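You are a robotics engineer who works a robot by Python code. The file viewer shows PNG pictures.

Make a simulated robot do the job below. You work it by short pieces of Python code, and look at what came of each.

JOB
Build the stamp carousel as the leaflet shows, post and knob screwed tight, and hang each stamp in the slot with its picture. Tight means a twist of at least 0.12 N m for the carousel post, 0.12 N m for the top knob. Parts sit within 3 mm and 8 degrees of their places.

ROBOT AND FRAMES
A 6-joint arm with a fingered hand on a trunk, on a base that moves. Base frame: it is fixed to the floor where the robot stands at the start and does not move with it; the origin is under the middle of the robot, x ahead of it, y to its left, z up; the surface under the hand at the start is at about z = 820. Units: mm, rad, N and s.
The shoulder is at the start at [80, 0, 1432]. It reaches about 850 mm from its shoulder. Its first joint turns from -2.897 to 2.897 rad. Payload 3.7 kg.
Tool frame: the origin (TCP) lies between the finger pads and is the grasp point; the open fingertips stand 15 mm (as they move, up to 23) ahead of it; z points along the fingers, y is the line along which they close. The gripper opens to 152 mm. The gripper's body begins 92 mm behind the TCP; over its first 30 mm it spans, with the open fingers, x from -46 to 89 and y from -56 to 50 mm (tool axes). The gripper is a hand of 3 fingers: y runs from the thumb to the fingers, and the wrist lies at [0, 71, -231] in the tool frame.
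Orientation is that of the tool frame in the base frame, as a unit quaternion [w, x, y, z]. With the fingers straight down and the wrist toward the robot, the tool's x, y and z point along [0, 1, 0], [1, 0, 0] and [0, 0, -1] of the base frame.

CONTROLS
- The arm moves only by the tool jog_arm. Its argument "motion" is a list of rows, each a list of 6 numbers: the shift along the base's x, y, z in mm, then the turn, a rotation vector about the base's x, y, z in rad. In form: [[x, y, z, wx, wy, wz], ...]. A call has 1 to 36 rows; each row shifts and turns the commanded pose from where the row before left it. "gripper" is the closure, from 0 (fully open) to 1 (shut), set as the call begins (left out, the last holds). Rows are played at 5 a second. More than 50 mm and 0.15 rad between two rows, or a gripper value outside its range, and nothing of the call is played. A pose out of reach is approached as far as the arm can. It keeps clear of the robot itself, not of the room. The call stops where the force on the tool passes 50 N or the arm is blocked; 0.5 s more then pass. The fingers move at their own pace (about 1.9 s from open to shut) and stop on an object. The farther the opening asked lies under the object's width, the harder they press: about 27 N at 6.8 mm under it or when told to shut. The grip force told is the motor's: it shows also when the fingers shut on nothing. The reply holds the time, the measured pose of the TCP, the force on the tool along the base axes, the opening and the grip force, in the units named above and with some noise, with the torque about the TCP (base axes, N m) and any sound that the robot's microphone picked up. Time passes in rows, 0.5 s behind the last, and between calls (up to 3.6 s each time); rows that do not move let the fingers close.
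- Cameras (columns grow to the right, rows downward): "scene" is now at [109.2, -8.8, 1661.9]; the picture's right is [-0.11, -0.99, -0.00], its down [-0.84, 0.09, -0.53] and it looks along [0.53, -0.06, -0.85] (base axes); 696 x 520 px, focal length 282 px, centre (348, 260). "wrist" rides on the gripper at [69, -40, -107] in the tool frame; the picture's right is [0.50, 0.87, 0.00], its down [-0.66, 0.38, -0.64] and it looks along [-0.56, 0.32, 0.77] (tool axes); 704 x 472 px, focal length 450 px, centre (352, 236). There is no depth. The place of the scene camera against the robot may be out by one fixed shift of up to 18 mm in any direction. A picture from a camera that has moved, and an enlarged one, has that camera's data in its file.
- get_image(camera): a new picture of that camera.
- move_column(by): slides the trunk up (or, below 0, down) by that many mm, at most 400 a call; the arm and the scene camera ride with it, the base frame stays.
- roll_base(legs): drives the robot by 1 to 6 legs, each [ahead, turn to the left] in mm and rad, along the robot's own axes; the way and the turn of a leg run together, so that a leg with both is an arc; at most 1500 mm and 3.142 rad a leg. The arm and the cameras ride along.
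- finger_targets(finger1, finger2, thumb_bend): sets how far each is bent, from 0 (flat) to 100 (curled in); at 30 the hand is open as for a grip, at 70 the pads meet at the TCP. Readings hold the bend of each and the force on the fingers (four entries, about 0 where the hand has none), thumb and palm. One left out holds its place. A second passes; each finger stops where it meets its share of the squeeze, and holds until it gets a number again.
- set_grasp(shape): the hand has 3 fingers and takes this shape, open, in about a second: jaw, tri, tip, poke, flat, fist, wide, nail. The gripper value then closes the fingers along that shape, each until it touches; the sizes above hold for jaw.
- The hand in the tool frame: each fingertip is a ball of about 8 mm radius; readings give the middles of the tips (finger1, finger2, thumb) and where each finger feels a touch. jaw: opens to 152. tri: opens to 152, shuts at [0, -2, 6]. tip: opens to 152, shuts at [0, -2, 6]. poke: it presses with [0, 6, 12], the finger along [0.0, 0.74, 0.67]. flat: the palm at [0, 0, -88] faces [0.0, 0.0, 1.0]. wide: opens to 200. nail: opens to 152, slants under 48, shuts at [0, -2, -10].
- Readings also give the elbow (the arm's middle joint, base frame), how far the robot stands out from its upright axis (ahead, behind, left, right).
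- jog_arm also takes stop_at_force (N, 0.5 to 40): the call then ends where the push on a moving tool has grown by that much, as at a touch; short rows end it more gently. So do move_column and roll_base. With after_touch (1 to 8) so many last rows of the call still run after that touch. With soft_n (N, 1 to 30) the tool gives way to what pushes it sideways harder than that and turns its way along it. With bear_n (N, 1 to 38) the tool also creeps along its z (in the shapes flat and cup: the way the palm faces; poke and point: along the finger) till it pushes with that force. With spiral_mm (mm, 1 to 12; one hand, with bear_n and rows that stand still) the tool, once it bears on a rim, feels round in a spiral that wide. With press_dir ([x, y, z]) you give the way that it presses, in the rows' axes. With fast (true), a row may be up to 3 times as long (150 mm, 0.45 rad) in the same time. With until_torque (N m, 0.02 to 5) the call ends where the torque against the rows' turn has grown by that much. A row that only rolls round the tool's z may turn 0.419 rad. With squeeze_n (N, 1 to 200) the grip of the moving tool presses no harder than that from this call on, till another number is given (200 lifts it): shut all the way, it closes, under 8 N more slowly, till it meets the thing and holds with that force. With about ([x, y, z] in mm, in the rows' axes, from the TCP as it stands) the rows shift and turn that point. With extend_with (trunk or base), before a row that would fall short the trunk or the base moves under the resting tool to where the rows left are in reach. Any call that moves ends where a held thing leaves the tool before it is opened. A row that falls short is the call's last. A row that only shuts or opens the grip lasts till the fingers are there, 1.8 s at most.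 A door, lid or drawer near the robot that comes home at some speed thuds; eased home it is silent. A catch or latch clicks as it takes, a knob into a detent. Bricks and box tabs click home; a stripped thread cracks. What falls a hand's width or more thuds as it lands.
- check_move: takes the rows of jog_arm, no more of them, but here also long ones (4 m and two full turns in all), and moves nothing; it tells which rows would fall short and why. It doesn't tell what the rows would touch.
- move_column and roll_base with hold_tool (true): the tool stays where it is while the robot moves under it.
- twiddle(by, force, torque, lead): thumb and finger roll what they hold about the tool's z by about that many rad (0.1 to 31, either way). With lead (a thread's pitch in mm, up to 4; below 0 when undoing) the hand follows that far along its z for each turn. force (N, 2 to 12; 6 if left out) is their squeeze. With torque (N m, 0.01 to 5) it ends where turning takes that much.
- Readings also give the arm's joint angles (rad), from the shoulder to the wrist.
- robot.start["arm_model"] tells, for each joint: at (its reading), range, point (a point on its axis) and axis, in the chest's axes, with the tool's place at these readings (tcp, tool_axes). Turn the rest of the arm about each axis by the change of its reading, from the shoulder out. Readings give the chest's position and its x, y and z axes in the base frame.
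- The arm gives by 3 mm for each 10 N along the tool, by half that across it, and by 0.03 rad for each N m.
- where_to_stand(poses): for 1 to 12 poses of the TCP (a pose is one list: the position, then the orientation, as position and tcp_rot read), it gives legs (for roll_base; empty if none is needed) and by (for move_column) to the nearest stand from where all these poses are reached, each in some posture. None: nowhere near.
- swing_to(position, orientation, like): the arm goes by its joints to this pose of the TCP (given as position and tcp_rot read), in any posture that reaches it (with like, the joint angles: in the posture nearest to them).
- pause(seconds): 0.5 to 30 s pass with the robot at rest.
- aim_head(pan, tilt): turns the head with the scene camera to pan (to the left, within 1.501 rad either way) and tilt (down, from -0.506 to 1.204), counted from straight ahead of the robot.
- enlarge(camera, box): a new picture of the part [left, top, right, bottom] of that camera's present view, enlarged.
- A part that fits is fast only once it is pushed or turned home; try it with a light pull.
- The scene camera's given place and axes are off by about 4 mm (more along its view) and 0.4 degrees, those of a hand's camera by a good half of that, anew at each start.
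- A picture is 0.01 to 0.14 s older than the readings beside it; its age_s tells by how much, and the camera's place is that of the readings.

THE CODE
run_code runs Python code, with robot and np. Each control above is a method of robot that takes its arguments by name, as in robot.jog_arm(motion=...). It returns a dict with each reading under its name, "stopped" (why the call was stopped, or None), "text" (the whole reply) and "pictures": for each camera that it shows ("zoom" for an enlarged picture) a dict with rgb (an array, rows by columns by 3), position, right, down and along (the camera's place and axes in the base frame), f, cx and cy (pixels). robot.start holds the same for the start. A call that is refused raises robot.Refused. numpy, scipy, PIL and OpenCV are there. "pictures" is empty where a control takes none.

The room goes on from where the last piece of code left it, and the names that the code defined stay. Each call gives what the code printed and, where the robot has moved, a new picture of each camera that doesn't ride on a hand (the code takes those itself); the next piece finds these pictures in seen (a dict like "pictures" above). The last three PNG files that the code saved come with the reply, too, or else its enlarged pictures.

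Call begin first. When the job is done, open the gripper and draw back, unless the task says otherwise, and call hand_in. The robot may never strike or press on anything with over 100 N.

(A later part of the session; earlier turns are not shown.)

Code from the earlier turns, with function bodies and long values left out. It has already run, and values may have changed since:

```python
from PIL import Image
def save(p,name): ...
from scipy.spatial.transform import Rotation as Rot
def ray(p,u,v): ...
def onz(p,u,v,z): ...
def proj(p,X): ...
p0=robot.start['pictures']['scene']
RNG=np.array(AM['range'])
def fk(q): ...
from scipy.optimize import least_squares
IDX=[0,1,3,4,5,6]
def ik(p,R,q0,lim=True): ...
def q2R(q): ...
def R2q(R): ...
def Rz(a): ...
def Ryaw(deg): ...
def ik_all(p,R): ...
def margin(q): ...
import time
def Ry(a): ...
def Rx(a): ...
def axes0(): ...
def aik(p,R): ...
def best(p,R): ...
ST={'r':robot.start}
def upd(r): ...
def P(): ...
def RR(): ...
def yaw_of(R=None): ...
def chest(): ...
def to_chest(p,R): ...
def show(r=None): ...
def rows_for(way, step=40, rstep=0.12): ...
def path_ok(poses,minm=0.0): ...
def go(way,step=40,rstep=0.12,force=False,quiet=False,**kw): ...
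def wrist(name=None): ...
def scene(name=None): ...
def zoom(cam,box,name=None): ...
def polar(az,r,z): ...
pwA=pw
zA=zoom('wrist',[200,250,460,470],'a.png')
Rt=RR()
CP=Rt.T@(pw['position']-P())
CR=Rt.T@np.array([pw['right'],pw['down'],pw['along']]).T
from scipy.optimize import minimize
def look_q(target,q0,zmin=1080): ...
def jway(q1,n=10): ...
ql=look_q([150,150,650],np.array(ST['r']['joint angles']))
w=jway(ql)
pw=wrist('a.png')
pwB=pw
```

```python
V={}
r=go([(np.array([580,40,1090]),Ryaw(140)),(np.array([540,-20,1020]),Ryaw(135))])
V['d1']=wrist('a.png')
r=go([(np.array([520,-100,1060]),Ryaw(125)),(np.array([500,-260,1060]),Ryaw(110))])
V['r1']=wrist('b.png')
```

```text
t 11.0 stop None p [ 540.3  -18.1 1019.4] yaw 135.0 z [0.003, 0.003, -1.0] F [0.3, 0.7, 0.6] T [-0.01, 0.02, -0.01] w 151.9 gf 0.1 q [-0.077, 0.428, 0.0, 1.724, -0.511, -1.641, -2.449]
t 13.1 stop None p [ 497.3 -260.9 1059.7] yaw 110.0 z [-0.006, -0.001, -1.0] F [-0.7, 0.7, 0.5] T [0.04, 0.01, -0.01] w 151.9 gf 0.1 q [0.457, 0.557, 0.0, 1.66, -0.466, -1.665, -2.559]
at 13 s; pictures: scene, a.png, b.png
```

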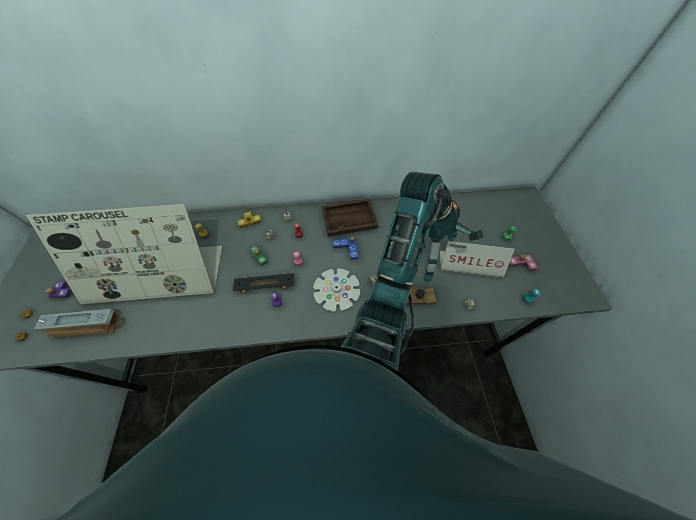

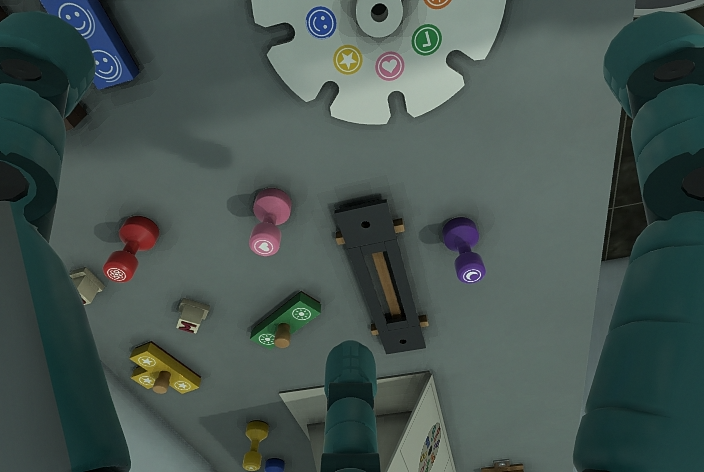

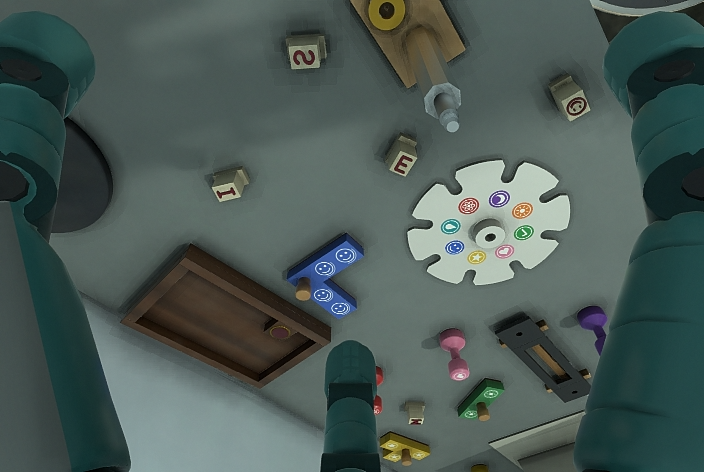

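```python
V['r1z']=zoom('wrist',[340,0,540,140],'a.png')
r=go([(np.array([470,-380,1040]),Ryaw(110))])
V['r2']=wrist('b.png')
c=proj(V['r2'],[480,-240,880]); print(c)
V['r2z']=zoom('wrist',[c[0]-130,c[1]-90,c[0]+130,c[1]+90],'c.png')
```

```text
t 14.4 stop None p [ 473.8 -380.8 1039.9] yaw 110.1 z [0.001, -0.004, -1.0] F [0.5, -0.2, 0.6] T [-0.03, 0.01, 0.03] w 151.9 gf 0.1 q [0.705, 0.654, 0.0, 1.386, -0.326, -1.415, -2.681]
[470.91  203.203]
at 14 s; pictures: scene, a.png, b.png, c.png
```

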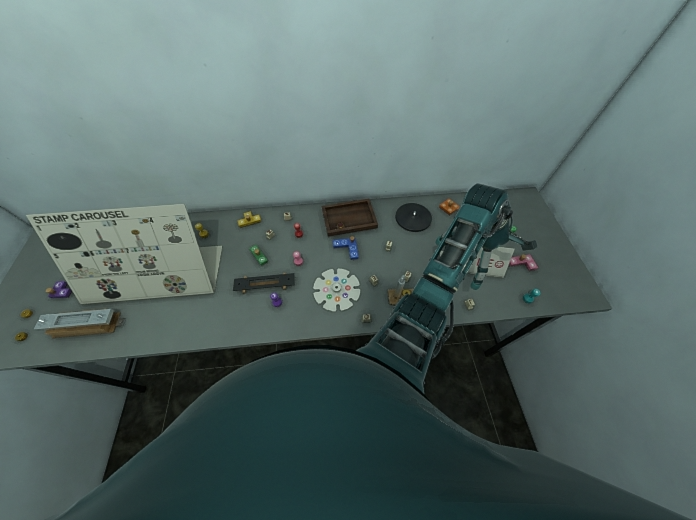

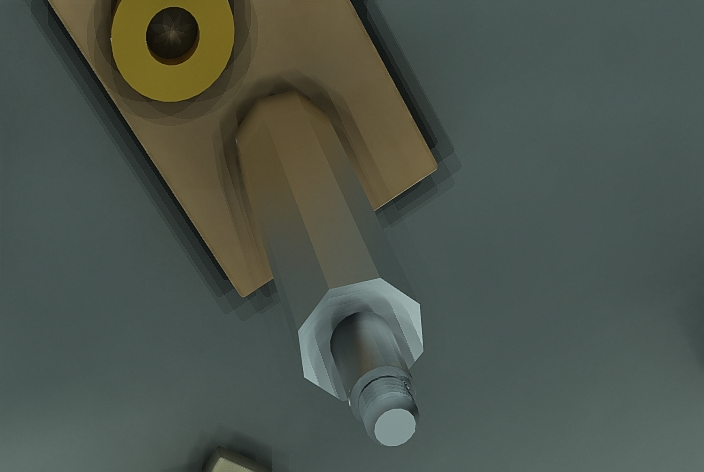

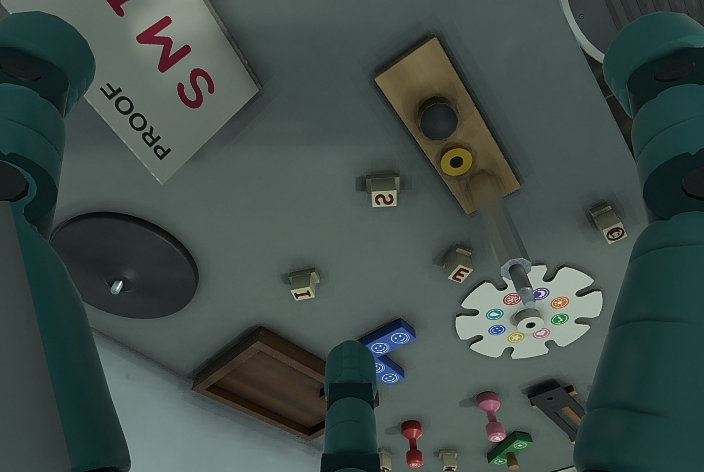

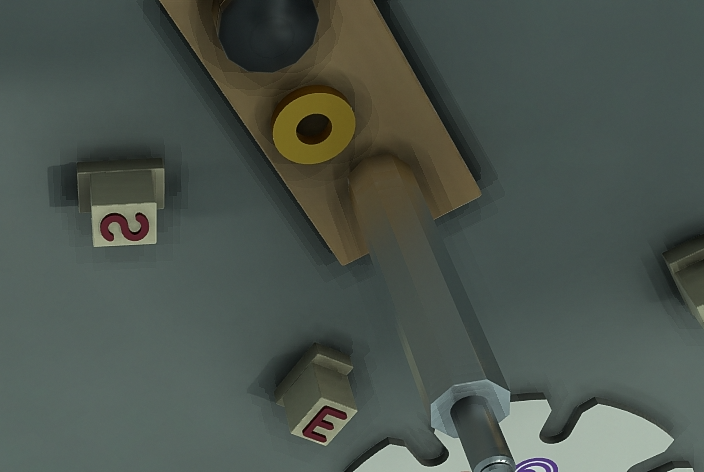

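```python
V['r2a']=zoom('wrist',[465,240,585,320],'a.png')
V['r2b']=zoom('wrist',[375,85,525,205],'b.png')
V['r2c']=zoom('wrist',[40,200,220,330],'c.png')
def tri(obs):
    A=np.zeros((3,3)); b=np.zeros(3); rs=[]
    for p,u,v in obs:
        o,d=ray(p,u,v); M=np.eye(3)-np.outer(d,d); A+=M; b+=M@o; rs.append((o,M))
    X=np.linalg.solve(A,b); return X,[round(float(np.linalg.norm(M@(X-o))),2) for o,M in rs]
print('washer top',tri([(V['r1z'],172,35),(V['r2z'],314,128)]))
print('shoulder',tri([(V['r1z'],361,340),(V['r2z'],470,409)]))
print('board corner',tri([(V['r1z'],245,297),(V['r2z'],343,265)]),tri([(V['r1z'],437,168),(V['r2z'],481,195)]))
print('hub',tri([(V['r1'],490,237),(V['d1'],379,12),(pwB,109,119)]))
```

```text
washer top (array([ 478.098, -246.628,  832.306]), [0.3, 0.3])
shoulder (array([ 472.947, -213.411,  931.598]), [0.43, 0.43])
board corner (array([ 499.489, -190.509,  826.056]), [0.62, 0.62]) (array([ 450.711, -187.426,  826.98 ]), [0.45, 0.45])
hub (array([522.777, -21.059, 832.058]), [0.17, 0.4, 0.57])
at 14 s; pictures: a.png, b.png, c.png
```

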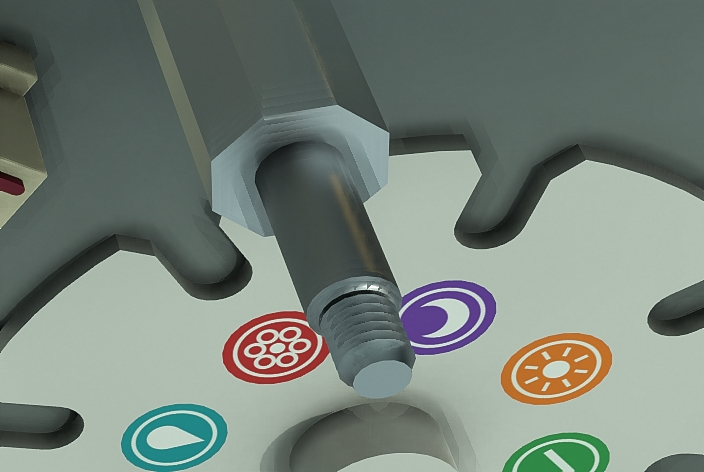

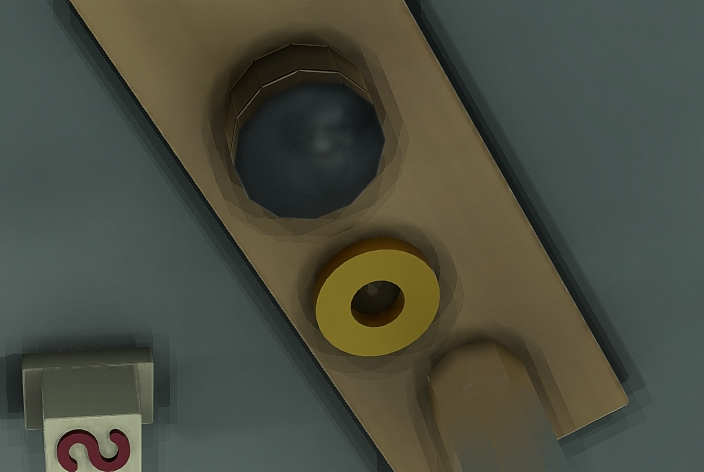

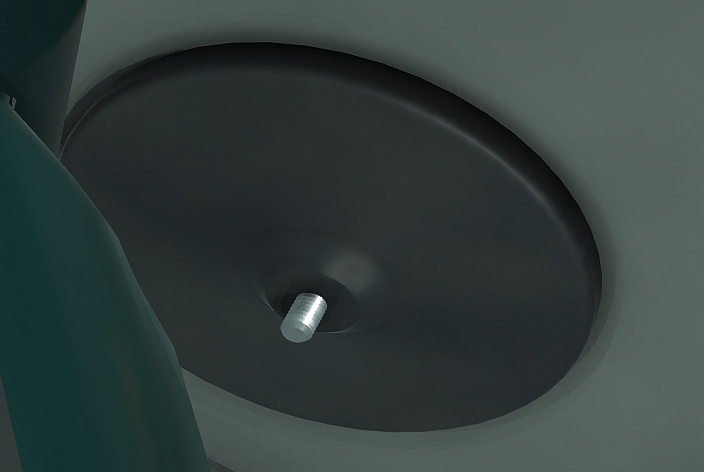

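```python
X,e=tri([(V['r1z'],395,427),(V['r2a'],382,379)]); print('post top',X,e)
def size(p,a,b,z): return np.linalg.norm(onz(p,*a,z)-onz(p,*b,z))
def circ(p,pts,z):
    Q=np.array([onz(p,u,v,z)[:2] for u,v in pts]); A=np.c_[2*Q,np.ones(len(Q))]; s=np.linalg.lstsq(A,(Q**2).sum(1),rcond=None)[0]
    r=np.sqrt(s[2]+s[0]**2+s[1]**2); return s[:2],r,np.abs(np.linalg.norm(Q-s[:2],axis=1)-r).max()
print('oct',circ(V['r2a'],[(263,118),(337,105),(389,133),(387,183),(212,162),(212,212),(265,237)],931.6))
print('oct',circ(V['r1z'],[(329,289),(380,278),(420,305),(424,351),(299,330),(303,376),(346,402)],931.6))
print('spindle d',size(V['r2a'],(308,318),(402,293),952), 'thread',size(V['r2a'],(336,372),(415,352),961))
print('washer',circ(V['r2b'],[(317,310),(440,297),(375,356),(380,250),(335,268),(420,338)],832.3),circ(V['r2b'],[(351,305),(405,301),(378,281),(377,327)],832.3))
for z in (840,845,850): print('knob',z,circ(V['r2b'],[(233,146),(238,180),(272,215),(315,218),(357,202),(380,175),(385,138),(371,103),(340,86),(300,84),(262,103)],z))
print('knob scene', onz(p0,418.3,293.3,848))
print('base',circ(V['r2c'],[(601,310),(420,432),(300,420),(540,402),(200,378),(130,80),(260,62),(480,130)],828))
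print('stud',onz(V['r2c'],296,332,848),onz(V['r2c'],312,302,836))
print('disc',circ(V['d1'],[(254,25),(267,55),(303,100),(332,118),(388,123),(412,117),(463,87),(487,58),(505,10)],824))
for u,v in [(286,33),(329,91),(397,100),(456,59)]: print(onz(V['d1'],u,v,824),np.linalg.norm(onz(V['d1'],u,v,824)[:2]-[522.8,-21]))
for n,o in dict(purple=[(V['d1'],472,274),(pwA,523,111),(pwB,211,382)],pink=[(V['d1'],263,247),(pwA,336,45),(V['r1'],460,374)],red=[(V['d1'],115,273),(pwA,177,62)],yellow=[(zA,181,208),(V['d1'],251,467)]).items(): print(n,tri(o))
```

```text
post top [ 472.958 -213.109  962.145] [0.4, 0.4]
oct (array([ 473.422, -213.261]), np.float64(10.421755332821181), np.float64(0.1404508452668214))
oct (array([ 472.649, -213.105]), np.float64(10.514534024703487), np.float64(0.10673498196086584))
spindle d 9.845842995137051 thread 8.021274702782945
washer (array([ 478.52 , -246.254]), np.float64(12.491634867243972), np.float64(0.31594370787223447)) (array([ 478.583, -246.223]), np.float64(5.411685776798017), np.float64(0.015273845742785674))
knob 840 (array([ 469.92 , -286.938]), np.float64(14.02726696769769), np.float64(0.4504906955151373))
knob 845 (array([ 469.142, -289.47 ]), np.float64(13.797688130256093), np.float64(0.4431176890414701))
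knob 850 (array([ 468.365, -292.001]), np.float64(13.56810929281325), np.float64(0.4357446825691227))
knob scene [ 472.706 -272.557  848.   ]
base (array([ 797.744, -345.265]), np.float64(70.91878664426596), np.float64(0.8759843058171981))
stud [ 803.941 -344.061  848.   ] [ 805.276 -343.848  836.   ]
disc (array([522.905, -22.433]), np.float64(78.17144609645204), np.float64(1.208288625817346))
[582.971 -22.588 824.   ] 60.19243475800004
[567.688  20.749 824.   ] 61.30222013703751
[523.744  39.258 824.   ] 60.26585727237421
[480.72   21.715 824.   ] 59.96111855397773
purple (array([493.393, 175.763, 871.585]), [0.87, 0.88, 0.97])
pink (array([641.471, 104.95 , 871.557]), [1.84, 1.47, 0.96])
red (array([764.835, 101.06 , 873.041]), [2.02, 2.02])
yellow (array([805.491, 462.068, 871.008]), [1.81, 1.81])
at 14 s; pictures: none, as the robot has not moved
```

```python
import cv2
rng=np.random.default_rng(1)
DC=np.array([522.8,-21,820.])
cands=[]
for k in range(4000):
    yaw=rng.uniform(50,172); tilt=rng.normal(0,0.25,2)
    R=Rot.from_rotvec([tilt[0],tilt[1],0]).as_matrix()@Ryaw(yaw)
    dist=rng.uniform(270,400); off=np.array([rng.uniform(-.2,.2),rng.uniform(-.3,0.0),1]); d=R@CR@off; d/=np.linalg.norm(d)
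    cp=DC-d*dist; p=cp-R@CP
    tips=[p+R@np.array(t) for t in ([73,42,14],[-73,42,14],[0,-84,14])]
    if min(t[2] for t in tips)<990 or p[2]>1100 or cp[2]<1030 or p[0]<400: continue
    q,m=best(*to_chest(p,R))
    if m>0.08 and q[6]<0: cands.append((p,R,q))
print(len(cands))
# farthest point selection in rotation
sel=[cands[0]]
while len(sel)<10:
    dd=[min(Rot.from_matrix(c[1]@s[1].T).magnitude() for s in sel) for c in cands]; sel.append(cands[int(np.argmax(dd))])
order=[]; qp=np.array(ST['r']['joint angles']); rem=sel[:]
while rem:
    i=int(np.argmin([np.abs(c[2]-qp).sum() for c in rem])); order.append(rem.pop(i)); qp=order[-1][2]
for c in order: print(c[0].round(),round(yaw_of(c[1])),c[1][:,2].round(2),c[2].round(2))
def lowest(w): return min(min((p+R@np.array(t))[2] for t in ([73,42,14],[-73,42,14],[0,-84,14],[69,-40,-80])) for p,R in w)
```

```text
340
[ 595.  -74. 1011.] 159 [-0.06 -0.07 -1.  ] [ 0.07  0.56  0.    1.45 -0.25 -1.39 -2.91]
[ 495. -141. 1058.] 137 [-0.21  0.23 -0.95] [ 0.34  0.57  0.    1.68 -0.14 -1.88 -2.79]
[ 453. -115. 1030.] 112 [ 0.1   0.13 -0.99] [ 0.24  0.24  0.    2.08 -0.43 -1.81 -2.36]
[ 452.  -86. 1051.] 136 [-0.06 -0.22 -0.97] [-0.04  0.26  0.    2.08 -0.69 -1.76 -2.75]
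[ 464.  -10. 1069.] 160 [-0.01 -0.7  -0.72] [-0.49  0.26  0.    1.84 -1.18 -1.63 -2.85]
[ 425.  -43. 1067.] 121 [ 0.36 -0.4  -0.84] [-0.41 -0.03  0.    2.27 -1.19 -1.6  -2.18]
[ 543.  -11. 1057.] 115 [-0.32 -0.49 -0.81] [-0.31  0.8   0.    0.9  -1.19 -1.9  -2.11]
[ 530. -150. 1050.] 115 [-0.48  0.05 -0.88] [ 0.19  0.85  0.    1.01 -0.58 -1.82 -2.56]
[ 586.  -45. 1050.] 152 [-0.46 -0.19 -0.87] [-0.05  0.91  0.    0.9  -0.45 -1.62 -2.86]
[ 471.  -89. 1042.] 150 [ 0.41 -0.03 -0.91] [ 0.21 -0.05  0.    2.29 -0.16 -1.16 -2.82]
at 14 s; pictures: none, as the robot has not moved
```

```python
go([(np.array([500,-300,1060]),Ryaw(120)),(np.array([560,-150,1050]),Ryaw(140))])
CAL=[]
def still(n=2): return upd(robot.jog_arm(motion=[[0]*6]*n))
for c in order:
    w=jway(c[2],6); lo=lowest(w)
    if lo<980: print('skip',lo); continue
    go(w,quiet=True); r=upd(robot.pause(seconds=0.6))
    p=wrist(); cc=proj(p,DC); dist=np.linalg.norm(p['position']-DC); h=450*62/dist
    z=zoom('wrist',[max(0,cc[0]-h*1.49),max(0,cc[1]-h),min(704,cc[0]+h*1.49),min(472,cc[1]+h)])
    CAL.append(dict(r=r,p=p,z=z)); print(lo.round(),cc)
im=np.vstack([np.hstack([cv2.resize(c['z']['rgb'],(352,236)) for c in (CAL+CAL)[i:i+4]]) for i in (0,4,8)]); Image.fromarray(im).save('a.png')
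show()
```

```text
t 16.5 stop None p [ 558.1 -149.5 1049.7] yaw 139.5 z [-0.001, 0.002, -1.0] F [1.0, -0.2, -0.3] T [-0.03, 0.0, 0.0] w 151.9 gf 0.0 q [0.243, 0.532, 0.0, 1.663, -0.29, -1.553, -2.77]
992.0 [418.523 137.459]
997.0 [275.908 110.578]
1006.0 [357.766 122.21 ]
1013.0 [286.164 185.77 ]
999.0 [264.284 232.764]
996.0 [414.804 157.41 ]
skip 977.5142526279976
skip 975.6495668561996
skip 971.7261548128629
999.0 [404.187 120.062]
t 33.6 stop None p [ 471.5  -89.8 1041.7] yaw 149.7 z [0.411, -0.028, -0.911] F [-0.9, 0.4, -0.4] T [0.0, 0.02, -0.02] w 151.9 gf 0.0 q [0.208, -0.049, 0.0, 2.293, -0.157, -1.157, -2.81]
at 34 s; pictures: scene, a.png
```

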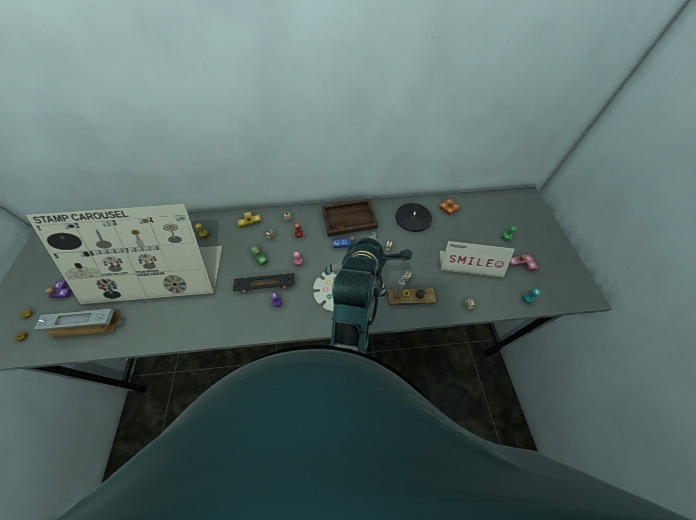

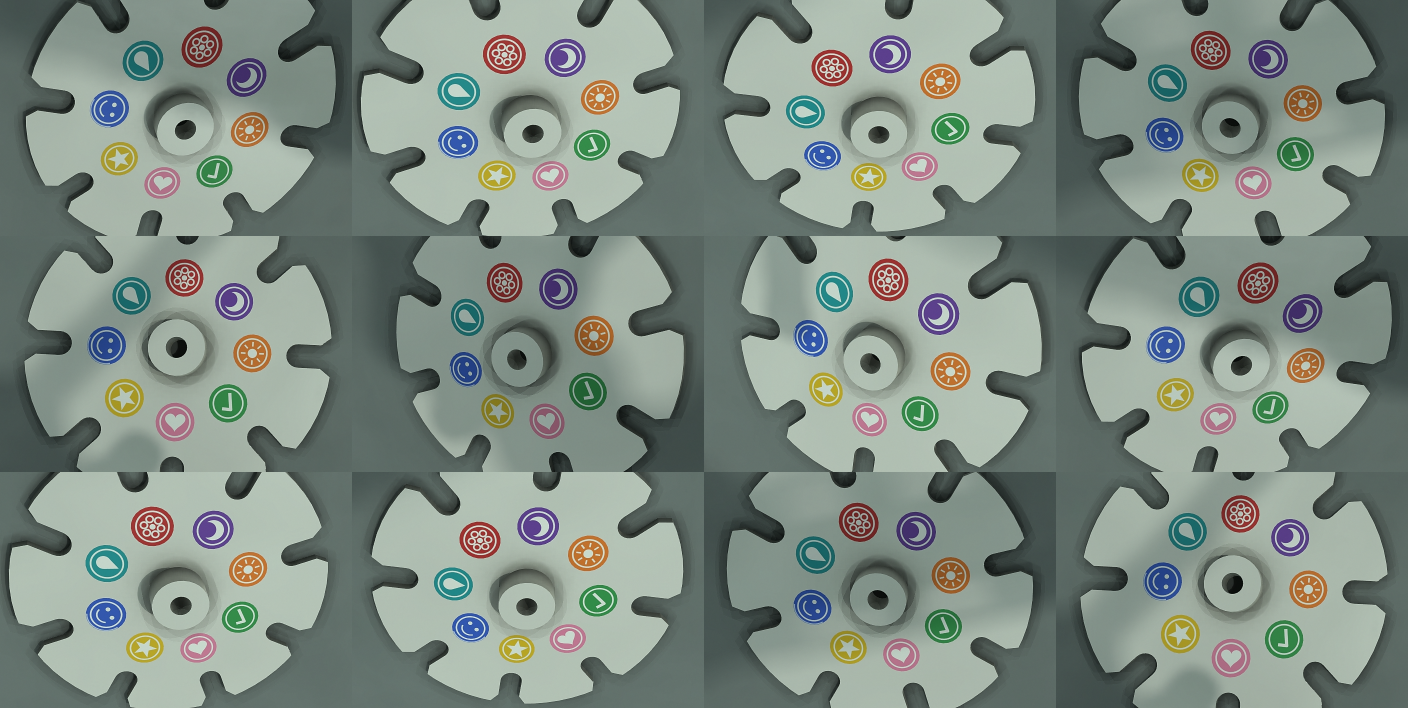

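```python
for c in order[6:9][::-1]:
    q,m=best(*to_chest(c[0]+[0,0,25],c[1]))
    if m<0.02: print('no',m); continue
    w=jway(q,7); lo=lowest(w)
    if lo<978: print('skip',lo); continue
    go(w,quiet=True); r=upd(robot.pause(seconds=0.6))
    p=wrist(); cc=proj(p,DC); dist=np.linalg.norm(p['position']-DC); h=450*62/dist
    z=zoom('wrist',[max(0,cc[0]-h*1.49),max(0,cc[1]-h),min(704,cc[0]+h*1.49),min(472,cc[1]+h)])
    CAL.append(dict(r=r,p=p,z=z)); print(lo.round(),cc)
def icons(z,minA=800):
    hsv=cv2.cvtColor(z['rgb'],cv2.COLOR_RGB2HSV).astype(int); rgb=z['rgb'].astype(float)
    n=rgb/rgb.sum(2,keepdims=True).clip(1); ref=np.array([0.32,0.355,0.325])
    m=(np.linalg.norm(n-ref,axis=2)>0.055)&(hsv[...,2]>45)
    cs,_=cv2.findContours(m.astype(np.uint8),cv2.RETR_EXTERNAL,cv2.CHAIN_APPROX_NONE); out=[]
    for c in cs:
        A=cv2.contourArea(c)
        if A<minA or len(c)<20: continue
        (u,v),(a,b),an=cv2.fitEllipse(c)
        if abs(np.pi*a*b/4/A-1)>0.03: continue
        out.append((u+.5,v+.5,c[:,0,:]+.5))
    return out
names=['blue','yellow','pink','green','orange','purple','red','teal']
OBS=[]
for i,c in enumerate(CAL):
    L=[]
    for u,v,cont in icons(c['z']):
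        cc,rad,e=circ(c['z'],cont[::3],820); d=cc-DC[:2]; k=int(round(np.degrees(np.arctan2(d[1],d[0]))/45))%8
        uv=proj(c['z'],[cc[0],cc[1],820]); L.append((k,round(rad,1))); OBS.append((i,k,uv))
    print(i,sorted(L))
```

```text
979.0 [268.709  94.084]
1034.0 [307.853 199.932]
1019.0 [387.532 177.76 ]
0 [(0, np.float64(9.7)), (1, np.float64(9.8)), (2, np.float64(9.7)), (3, np.float64(9.7)), (4, np.float64(9.8)), (5, np.float64(9.7)), (6, np.float64(9.8)), (7, np.float64(9.8))]
1 [(0, np.float64(9.7)), (1, np.float64(9.8)), (2, np.float64(9.7)), (3, np.float64(9.7)), (4, np.float64(9.8)), (5, np.float64(9.7)), (6, np.float64(9.8)), (7, np.float64(9.7))]
2 [(0, np.float64(9.7)), (1, np.float64(9.8)), (2, np.float64(9.7)), (3, np.float64(9.7)), (4, np.float64(9.8)), (5, np.float64(9.7)), (6, np.float64(9.8)), (7, np.float64(9.7))]
3 [(0, np.float64(9.8)), (1, np.float64(9.8)), (2, np.float64(9.7)), (3, np.float64(9.7)), (4, np.float64(9.8)), (5, np.float64(9.7)), (6, np.float64(9.8)), (7, np.float64(9.7))]
4 [(0, np.float64(9.8)), (1, np.float64(9.8)), (2, np.float64(9.7)), (3, np.float64(9.7)), (4, np.float64(9.8)), (5, np.float64(9.7)), (6, np.float64(9.8)), (7, np.float64(9.7))]
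5 [(0, np.float64(9.8)), (1, np.float64(9.8)), (2, np.float64(9.7)), (3, np.float64(9.7)), (4, np.float64(9.8)), (5, np.float64(9.7)), (6, np.float64(9.8)), (7, np.float64(9.7))]
6 [(0, np.float64(9.7)), (1, np.float64(9.9)), (2, np.float64(9.7)), (3, np.float64(9.7)), (4, np.float64(9.8)), (5, np.float64(9.8)), (6, np.float64(9.8)), (7, np.float64(9.7))]
7 [(0, np.float64(9.7)), (1, np.float64(9.7)), (2, np.float64(9.7)), (3, np.float64(9.6)), (4, np.float64(9.7)), (5, np.float64(9.7)), (6, np.float64(9.7)), (7, np.float64(9.7))]
8 [(0, np.float64(9.7)), (1, np.float64(9.8)), (2, np.float64(9.7)), (3, np.float64(9.7)), (4, np.float64(9.8)), (5, np.float64(9.7)), (6, np.float64(9.8)), (7, np.float64(9.7))]
9 [(0, np.float64(9.7)), (1, np.float64(9.8)), (2, np.float64(9.7)), (3, np.float64(9.7)), (4, np.float64(9.7)), (5, np.float64(9.7)), (6, np.float64(9.7)), (7, np.float64(9.7))]
at 42 s; pictures: scene, 082_zoom.png, 086_zoom.png, 090_zoom.png
```

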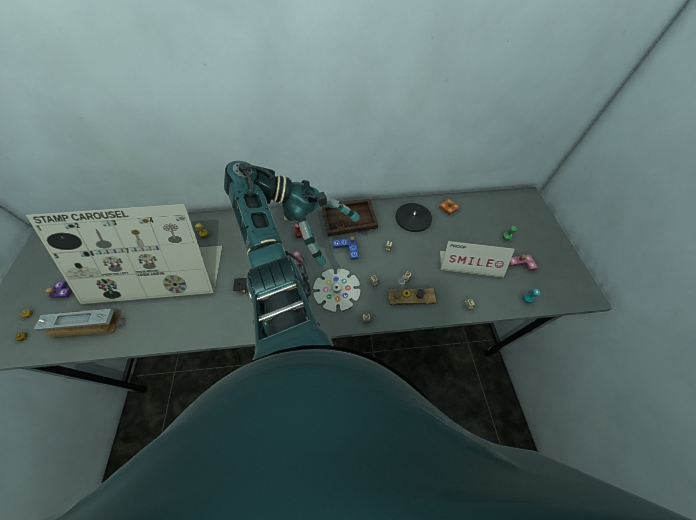

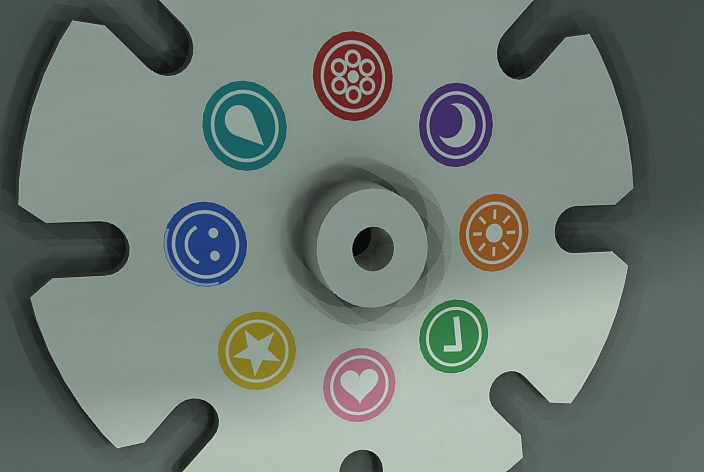

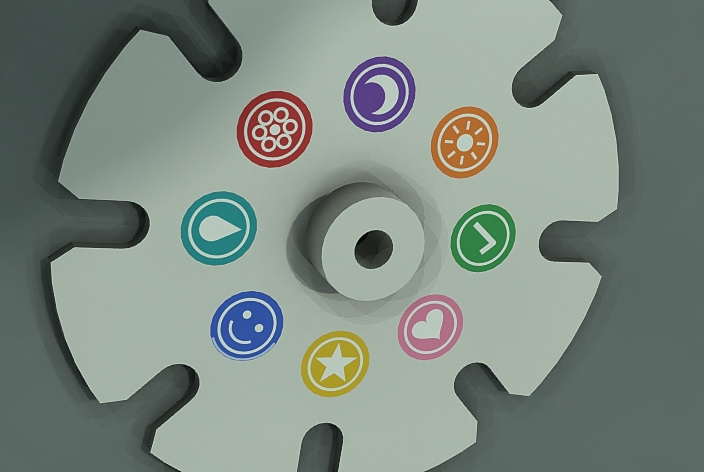

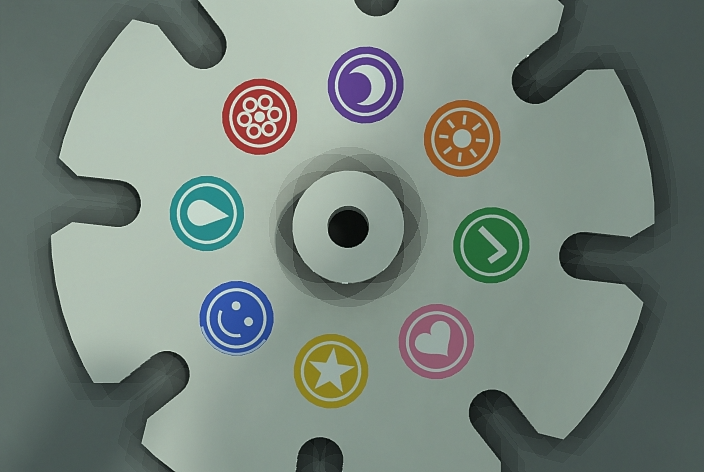

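```python
def corr(p,x):
    C=np.array([p['right'],p['down'],p['along']]).T
    U,_,Vt=np.linalg.svd(C); C=U@Vt
    C2=C@Rot.from_rotvec(x[3:6]).as_matrix()
    q=dict(p); q['position']=np.array(p['position'])+C@x[:3]; q['right'],q['down'],q['along']=C2.T; return q
def res(x,prior=True):
    X=x[6:30].reshape(8,3); o=[]
    for i,k,uv in OBS:
        z=corr(CAL[i]['z'],x[:6]); dist=np.linalg.norm(z['position']-X[k]); o+=list((proj(z,X[k])-uv)*dist/z['f'])
    if prior: o+=list(x[:3]/2.5*0.4)+list(x[3:6]/0.004*0.4)
    return np.array(o)
X0=np.array([[DC[0]+38*np.cos(k*np.pi/4),DC[1]+38*np.sin(k*np.pi/4),820] for k in range(8)])
x0=np.r_[np.zeros(6),X0.ravel()]
s0=least_squares(lambda y:res(np.r_[np.zeros(6),y],False),x0[6:]); print('no corr rms',np.sqrt(np.mean(s0.fun**2)))
s=least_squares(res,x0,x_scale=np.r_[1,1,1,.003,.003,.003,np.ones(24)]); print('rms',np.sqrt(np.mean(s.fun[:-6]**2)),s.x[:3],np.degrees(s.x[3:6]))
Xs=s.x[6:].reshape(8,3); print(Xs,Xs.mean(0),np.linalg.norm(Xs-Xs.mean(0),axis=1))
f=s.fun[:-6].reshape(-1,2); ii=np.array([o[0] for o in OBS])
for i in range(len(CAL)): print(i,f[ii==i].mean(0),f[ii==i].std(0))
cov=np.linalg.inv(s.jac.T@s.jac)*np.mean(s.fun**2)*8; print(np.sqrt(np.diag(cov))[:9])
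for c in CAL:
    R=q2R(c['r']['tcp_rot']); print(R.T@(c['p']['position']-c['r']['position']),R.T@c['p']['along'])
print(repr(CAL[0]['p']['along'].tolist()))
```

```text
no corr rms 0.6539607130284842
rms 0.5192288935979017 [-0.645 -3.113 -2.298] [-0.357  0.049  0.282]
[[558.749 -24.19  823.485]
 [548.627   2.333 823.6  ]
 [522.712  13.834 823.597]
 [496.251   3.611 823.545]
 [484.759 -22.334 823.462]
 [494.959 -48.798 823.409]
 [520.856 -60.28  823.409]
 [547.305 -50.079 823.458]] [521.777 -23.238 823.496] [36.984 37.078 37.084 37.047 37.029 37.048 37.053 37.042]
0 [-0.58 -0.14] [0.08  0.125]
1 [ 0.082 -0.014] [0.099 0.067]
2 [-0.192  0.2  ] [0.07  0.036]
3 [-0.137 -0.854] [0.024 0.029]
4 [-0.284  1.252] [0.103 0.08 ]
5 [-0.68  -0.668] [0.034 0.114]
6 [0.392 0.258] [0.107 0.141]
7 [ 0.811 -0.537] [0.103 0.168]
8 [0.197 0.351] [0.059 0.087]
9 [0.365 0.167] [0.031 0.051]
[3.031 2.629 1.315 0.007 0.007 0.003 0.844 0.806 1.35 ]
[  69.654  -38.824 -108.027] [-0.555  0.321  0.768]
[  69.555  -39.06  -106.83 ] [-0.559  0.321  0.765]
[  69.025  -38.64  -105.814] [-0.558  0.322  0.764]
[  68.78   -38.368 -105.021] [-0.557  0.322  0.766]
[  70.289  -39.052 -106.709] [-0.556  0.321  0.767]
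[  70.771  -38.6   -106.103] [-0.56   0.321  0.764]
[  70.381  -39.291 -106.781] [-0.558  0.321  0.766]
[  68.273  -39.414 -105.503] [-0.56   0.318  0.765]
[  70.389  -39.545 -107.392] [-0.558  0.322  0.765]
[  69.154  -39.501 -106.849] [-0.558  0.322  0.765]
[-0.1493, 0.5799, -0.8009]
at 42 s; pictures: none, as the robot has not moved
```

```python
t=time.time(); L=[upd(robot.pause(seconds=0.5)) for i in range(16)]; print(time.time()-t)
Ps=np.array([r['position'] for r in L]); Rs=Rot.from_matrix([q2R(r['tcp_rot']) for r in L]); Rm=Rs.mean()
print(Ps.mean(0),Ps.std(0),(Rs*Rm.inv()).as_rotvec().std(0))
print(np.array([r['joint angles'] for r in L]).std(0), np.array([r['force'] for r in L]).std(0),np.array([r['force'] for r in L]).mean(0),np.array([r['torque'] for r in L]).std(0))
print(np.array([r['chest position'] for r in L]).std(0),np.array([r['robot x, y, heading'] for r in L]).std(0))
print(L[-1]['text'])
t=time.time(); I=[robot.get_image(camera='wrist') for i in range(6)]; print(time.time()-t)
print(I[0].keys()); print(np.array([i['pictures']['wrist']['position'] for i in I]))
```

```text
6.156182050704956
[ 544.706  -11.981 1082.2  ] [0.024 0.053 0.   ] [0. 0. 0.]
[0. 0. 0. 0. 0. 0. 0.] [0.416 0.524 0.526] [-0.181 -0.169 -0.031] [0.016 0.014 0.02 ]
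[0.    0.056 0.   ] [0. 0. 0.]
time_s: 50.5
position: [544.7, -12.0, 1082.2]
tcp_rot: [-0.208, -0.157, 0.939, -0.224]
force: [0.5, -0.1, -1.1]
mean force: [-0.13, 0.05, -0.35]
torque: [0.0, 0.04, 0.01]
grip_width: 151.9
grip_force: 0.1
shape: jaw
bend: [30.0, 30.0, 30.0]
finger forces: [0.1, 0.0, 0.0, 0.1, 0.0, 0.0]
fingertips: [[73.6, 41.8, 6.1], [-72.7, 42.5, 5.6], [-0.1, -83.7, 6.4]]
joint angles: [-0.305, 0.815, 0.0, 0.97, -1.213, -1.927, -2.183]
elbow: [340.8, 82.6, 1224.1]
trunk travel left (down, up): [-792.0, 48.0]
robot x, y, heading: [0.6, 0.0, 0.002]
stands out: [633.0, 268.0, 304.0, 304.0]
chest position: [1.0, -0.8, 1432.8]
chest axes: [[1.0, 0.0, -0.0001], [0.0, 1.0, 0.0], [0.0001, 0.0, 1.0]]
head pan, tilt: [-0.108, 1.007]
3.7054126262664795
dict_keys(['stopped', 'text', 'taken', 'pictures'])
[[ 534.6   -7.6 1215. ]
 [ 534.6   -7.6 1215. ]
 [ 534.6   -7.6 1215. ]
 [ 534.6   -7.6 1215. ]
 [ 534.6   -7.6 1215. ]
 [ 534.6   -7.6 1215. ]]
at 51 s; pictures: scene
```

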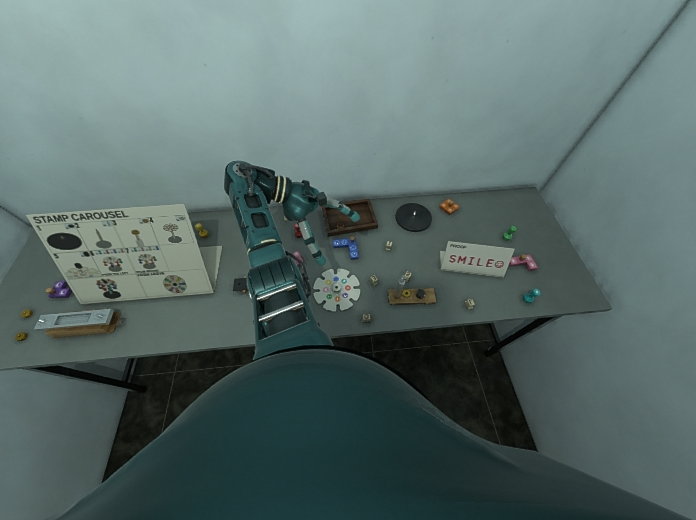

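```python
CP0=np.array([69.4,-39.5,-106.7]); U,_,Vt=np.linalg.svd(CR); CR0=U@Vt
def cam_from(r,z,src):
    q=dict(z)
    if src=='cam': return q
    if src=='tcp': p=np.array(r['position']); R=q2R(r['tcp_rot'])
    if src=='fk':
        p,R,_=fk(np.array(r['joint angles'])); C=np.array(r['chest axes']).T; p=np.array(r['chest position'])+C@p; R=C@R
    if src=='fk0':
        p,R,_=fk(np.array(r['joint angles'])); p=np.array([0.6,0,1432.3])+p
    if src=='avg':
        a=cam_from(r,z,'tcp'); 
        for k in ('position','right','down','along'): q[k]=(np.array(a[k])+np.array(z[k]))/2
        return q
    q['position']=p+R@CP0; q['right'],q['down'],q['along']=(R@CR0).T; return q
for src in ('cam','tcp','fk','fk0','avg'):
    Z=[cam_from(c['r'],c['z'],src) for c in CAL]
    def res2(x):
        X=x[6:30].reshape(8,3); o=[]; ZZ=[corr(z,x[:6]) for z in Z]
        for i,k,uv in OBS:
            z=ZZ[i]; dist=np.linalg.norm(z['position']-X[k]); o+=list((proj(z,X[k])-uv)*dist/z['f'])
        o+=list(x[:3]/2.*1.4)+list(x[3:6]/0.004*1.4)
        return np.array(o)
    s=least_squares(res2,x0,x_scale=np.r_[1,1,1,.003,.003,.003,np.ones(24)]); Xs=s.x[6:].reshape(8,3)
    print(src,'rms',np.sqrt(np.mean(s.fun[:-6]**2)).round(3),s.x[:3],np.degrees(s.x[3:6]),Xs.mean(0),np.linalg.norm(Xs-Xs.mean(0),axis=1).mean())
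for c in CAL:
    r=c['r']; p,R,_=fk(np.array(r['joint angles'])); print(np.array(r['chest position']),np.array(r['position'])-p-r['chest position'],Rot.from_matrix(q2R(r['tcp_rot'])@R.T).as_rotvec())
```

```text
cam rms 0.537 [ 0.13  -0.957 -1.487] [-0.016 -0.015  0.187] [521.501 -23.182 823.627] 36.97355264796371
tcp rms 0.482 [ 1.238 -0.497 -0.737] [0.157 0.02  0.002] [520.069 -22.982 824.426] 36.85543547127223
fk rms 0.332 [ 0.167 -0.639 -2.515] [0.09  0.033 0.046] [521.882 -22.786 823.515] 37.09697285507342
fk0 rms 0.303 [ 0.194 -0.663 -2.707] [0.056 0.034 0.015] [521.88  -22.4   824.541] 37.106419761584725
avg rms 0.361 [ 0.671 -0.716 -1.113] [0.072 0.005 0.096] [520.782 -23.081 824.022] 36.915063910189815
[   0.7   -0.1 1431.2] [-0.138 -0.351 -0.231] [ 0.001  0.004 -0.002]
[   0.5   -0.4 1431.2] [-0.535  0.141 -0.859] [-0.001  0.001 -0.002]
[   0.4   -0.2 1431.2] [-0.911 -1.043  0.292] [-0.001  0.    -0.001]
[   0.7   -0.1 1431.2] [ 0.233 -0.008  2.365] [ 0.001 -0.001 -0.   ]
[   0.6   -0.1 1431.2] [-0.94  -0.189  0.626] [ 0.001  0.001 -0.003]
[   0.5   -0.2 1431.2] [-0.175  0.581  0.645] [-0.001  0.003  0.   ]
[   0.6   -0.2 1431.2] [-0.044  0.131  0.61 ] [-0.001  0.002  0.   ]
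[   0.7   -0.2 1431.2] [-1.019 -0.521  0.312] [-0.002  0.005 -0.   ]
[   1.     0.2 1431.4] [-0.438 -0.373 -0.329] [-0. -0. -0.]
[   1.    -0.7 1432.8] [-1.516 -0.109 -1.927] [-0.001  0.002 -0.001]
at 51 s; pictures: none, as the robot has not moved
```

```python
def est(r=None,w=0.72):
    r=r or ST['r']
    p,R,_=fk(np.array(r['joint angles'])); bx,by,h=r['robot x, y, heading']
    C=Rz(h-0.002); c=np.array([bx,by,r['chest position'][2]])
    p=c+C@p; R=C@R
    p2=np.array(r['position']); R2=q2R(r['tcp_rot'])
    return w*p+(1-w)*p2, Rot.from_rotvec((1-w)*Rot.from_matrix(R2@R.T).as_rotvec()).as_matrix()@R
HE=dict(p=CP0.copy(),R=CR0.copy())
def recam(z,r=None,w=0.72):
    q=dict(z); p,R=est(r,w); q['raw']={k:z[k] for k in ('position','right','down','along')} if 'raw' not in z else z['raw']
    q['position']=p+R@HE['p']; q['right'],q['down'],q['along']=(R@HE['R']).T; q['tp']=p; q['tR']=R; q['r']=r or ST['r']; return q
for w in (1,0.5,0.72):
    Z=[recam(c['z'],c['r'],w) for c in CAL]
    s=least_squares(res2,x0,x_scale=np.r_[1,1,1,.003,.003,.003,np.ones(24)]); Xs=s.x[6:].reshape(8,3)
    print(w,'rms',np.sqrt(np.mean(s.fun[:-6]**2)).round(3),s.x[:3],np.degrees(s.x[3:6]),Xs.mean(0),np.linalg.norm(Xs-Xs.mean(0),axis=1).mean())
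HE['p']=CP0+CR0@s.x[:3]; HE['R']=CR0@Rot.from_rotvec(s.x[3:6]).as_matrix(); print(HE)
ICON=Xs.copy(); DC=Xs.mean(0)
def wrist(name=None):
    p=recam(robot.get_image(camera='wrist')['pictures']['wrist'])
    if name: save(p,name)
    return p
def zoom(cam,box,name=None):
    p=robot.enlarge(camera=cam,box=[int(round(b)) for b in box])['pictures']['zoom']
    if cam=='wrist': p=recam(p)
    if name: save(p,name)
    return p
def zoomat(X,half,name=None):
    # half: half height of the view in mm
    p,R=est(); cp=p+R@HE['p']; C=R@HE['R']; d=C.T@(np.array(X,float)-cp); u=352+450.3*d[0]/d[2]; v=236+450.3*d[1]/d[2]
    h=min(235,max(39.4,450.3*half/d[2])); wv=h*704/472
    u=np.clip(u,wv,704-wv); v=np.clip(v,h,472-h)
    return zoom('wrist',[u-wv,v-h,u+wv,v+h],name)
# hub and slot geometry
Z=[recam(c['z'],c['r']) for c in CAL]
print('hole top',tri([(Z[7],373,248.5),(Z[8],373.5,249),(Z[9],348.3,227.3)]))
zt=DC[2]
print('slot ends',[np.linalg.norm(onz(Z[9],u,v,zt)[:2]-DC[:2]).round(1) for u,v in [(141,204),(559,255),(182,358),(477,397),(520,96)]])
print('slot w',size(Z[9],(110,180),(106,224),zt),size(Z[9],(600,234),(593,279),zt),'mouth',size(Z[9],(58,158),(51,237),zt))
print('rim',[np.linalg.norm(onz(Z[9],u,v,zt)[:2]-DC[:2]).round(1) for u,v in [(58,158),(51,237),(93,383),(613,69),(654,227),(77,175),(73,222)]])
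print('hub',size(Z[9],(293,227),(403,227),836),size(Z[9],(328,227),(368.5,227),836))
```

```text
1 rms 0.298 [ 0.211 -0.629 -2.654] [0.057 0.03  0.024] [521.872 -22.379 823.51 ] 37.11932786901254
0.5 rms 0.176 [ 0.726 -0.572 -1.697] [0.105 0.025 0.013] [520.971 -22.681 823.966] 36.987760958669156
0.72 rms 0.156 [ 0.5   -0.6   -2.118] [0.084 0.027 0.018] [521.368 -22.548 823.765] 37.04574723026679
{'p': array([  71.229,  -39.981, -107.933]), 'R': array([[ 0.5  , -0.663, -0.557],
       [ 0.866,  0.382,  0.323],
       [-0.002, -0.644,  0.765]])}
hole top (array([521.309, -22.535, 835.187]), [0.11, 0.36, 0.45])
slot ends [np.float64(54.9), np.float64(54.3), np.float64(55.3), np.float64(55.1), np.float64(54.7)]
slot w 11.502663398416283 11.595723882572852 mouth 20.700064868798123
rim [np.float64(78.7), np.float64(78.5), np.float64(78.8), np.float64(77.7), np.float64(77.7), np.float64(72.8), np.float64(72.6)]
hub 27.620583820857192 10.169073246605933
at 51 s; pictures: none, as the robot has not moved
```

```python
q,m=best(*to_chest([600,-60,1060],Ryaw(125))); go(jway(q,6))
def grip(g,n=1,**kw): return upd(robot.jog_arm(motion=[[0]*6]*n,gripper=g,**kw))
FT={}
ims=[]
for shape in ('jaw','tip','nail'):
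    upd(robot.set_grasp(shape=shape)); FT[shape]=[]
    for g in (0.3,0.5,0.6,0.7,0.75,0.8,0.85,0.9,1.0):
        r=grip(g); FT[shape].append((g,r['grip_width'],r['fingertips'])); print(shape,g,r['grip_width'],r['bend'],r['fingertips'],r['grip_force'])
        if g==0.8:
            ims.append(wrist()['rgb']); c=proj(seen['scene'],P()+[0,0,70]); ims.append(cv2.resize(zoom('scene',[c[0]-67,c[1]-50,c[0]+67,c[1]+50])['rgb'],(632,472)))
Image.fromarray(np.vstack([np.hstack(ims[i:i+2]) for i in (0,2,4)])).save('a.png')
```

```text
t 52.2 stop None p [ 598.6  -60.5 1061.5] yaw 125.3 z [0.001, -0.004, -1.0] F [-0.3, 0.3, 0.7] T [0.02, 0.03, 0.01] w 151.9 gf 0.0 q [0.002, 0.66, 0.0, 1.466, -0.559, -1.655, -2.372]
jaw 0.3 102.9 [43.0, 43.0, 42.0] [[51.1, 29.0, 6.2], [-51.4, 29.3, 6.0], [0.1, -59.8, 6.4]] 0.1
jaw 0.5 75.9 [50.0, 50.0, 50.0] [[39.6, 22.7, 5.8], [-40.2, 22.2, 5.7], [0.3, -46.0, 5.6]] 0.1
jaw 0.6 58.9 [56.0, 56.0, 55.0] [[31.3, 17.9, 5.8], [-30.8, 18.0, 5.2], [-0.1, -36.6, 6.4]] 0.1
jaw 0.7 43.8 [59.0, 59.0, 58.0] [[25.1, 14.7, 6.4], [-25.8, 13.7, 6.6], [-0.1, -30.9, 6.3]] 0.0
jaw 0.75 36.5 [61.0, 61.0, 60.0] [[23.6, 13.5, 5.2], [-22.0, 12.5, 6.9], [-0.6, -26.5, 5.4]] 0.0
jaw 0.8 27.9 [70.0, 70.0, 63.0] [[11.1, 6.1, 2.2], [-11.3, 5.3, 1.5], [-0.4, -17.2, 2.4]] 0.0
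jaw 0.85 22.0 [65.0, 65.0, 64.0] [[15.9, 8.7, 5.6], [-15.2, 9.2, 5.6], [-0.4, -18.7, 5.5]] 0.0
jaw 0.9 13.4 [68.0, 68.0, 66.0] [[11.5, 5.4, 5.1], [-10.6, 5.8, 5.3], [0.2, -13.7, 4.8]] 0.0
jaw 1.0 0.2 [71.0, 71.0, 70.0] [[5.8, 3.0, 6.8], [-5.8, 3.2, 6.0], [-0.3, -6.1, 6.8]] 27.0
tip 0.3 105.3 [42.0, 43.0, 42.0] [[52.1, 30.1, 7.4], [-51.8, 30.2, 6.6], [-0.4, -61.7, 6.6]] 0.0
tip 0.5 74.6 [50.0, 51.0, 50.0] [[39.7, 23.6, 6.3], [-39.5, 23.1, 6.5], [-0.1, -45.8, 5.9]] 0.0
tip 0.6 59.5 [54.0, 55.0, 54.0] [[33.2, 18.9, 6.9], [-32.8, 19.0, 6.4], [-0.8, -38.1, 6.3]] 0.0
tip 0.7 43.5 [61.0, 60.0, 58.0] [[22.0, 13.0, 4.7], [-24.0, 13.7, 5.0], [0.5, -28.5, 4.9]] 0.0
tip 0.75 37.7 [60.0, 60.0, 60.0] [[22.7, 12.9, 5.7], [-23.8, 14.8, 6.3], [-0.1, -26.4, 5.6]] 0.0
tip 0.8 31.7 [64.0, 64.0, 62.0] [[18.0, 10.9, 4.8], [-18.1, 11.0, 4.8], [-0.3, -23.2, 5.3]] 0.1
tip 0.85 21.4 [64.0, 64.0, 65.0] [[16.2, 9.3, 5.2], [-15.7, 9.3, 6.3], [0.2, -18.4, 5.7]] 0.0
tip 0.9 14.5 [70.0, 70.0, 66.0] [[10.2, 5.1, 3.4], [-9.7, 5.3, 3.7], [0.6, -12.1, 4.9]] 0.0
tip 1.0 0.2 [71.0, 71.0, 70.0] [[6.3, 3.5, 6.6], [-6.3, 2.9, 5.8], [0.0, -6.8, 5.7]] 27.0
nail 0.3 106.4 [42.0, 42.0, 42.0] [[52.8, 31.3, 6.8], [-52.7, 30.8, 5.6], [0.2, -62.5, 7.3]] 0.0
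nail 0.5 72.7 [51.0, 51.0, 51.0] [[39.0, 21.5, 4.8], [-38.5, 22.0, 5.4], [-0.6, -46.2, 7.4]] 0.2
nail 0.6 60.2 [63.0, 63.0, 50.0] [[22.8, 14.3, -2.7], [-22.8, 13.3, -2.9], [0.0, -29.6, -3.3]] 0.2
nail 0.7 46.8 [62.0, 62.0, 49.0] [[26.6, 15.8, -10.1], [-27.2, 15.0, -9.9], [-0.5, -31.3, -10.0]] 0.0
nail 0.75 39.4 [65.0, 65.0, 52.0] [[24.6, 13.9, -10.3], [-24.6, 14.6, -10.0], [0.0, -26.9, -10.1]] 0.1
nail 0.8 28.3 [68.0, 68.0, 54.0] [[20.1, 11.0, -10.1], [-19.0, 11.3, -9.4], [-0.7, -23.2, -10.4]] 0.0
nail 0.85 22.5 [71.0, 71.0, 56.0] [[17.5, 9.6, -9.9], [-15.8, 9.7, -10.2], [0.0, -19.9, -9.7]] 0.1
nail 0.9 15.3 [74.0, 74.0, 58.0] [[10.6, 5.7, -12.5], [-10.1, 6.4, -13.0], [-0.3, -15.7, -12.4]] 0.0
nail 1.0 0.1 [75.0, 75.0, 89.0] [[5.2, 3.2, -9.8], [-5.2, 3.8, -9.4], [0.7, -6.6, -9.9]] 27.3
at 86 s; pictures: scene, a.png
```

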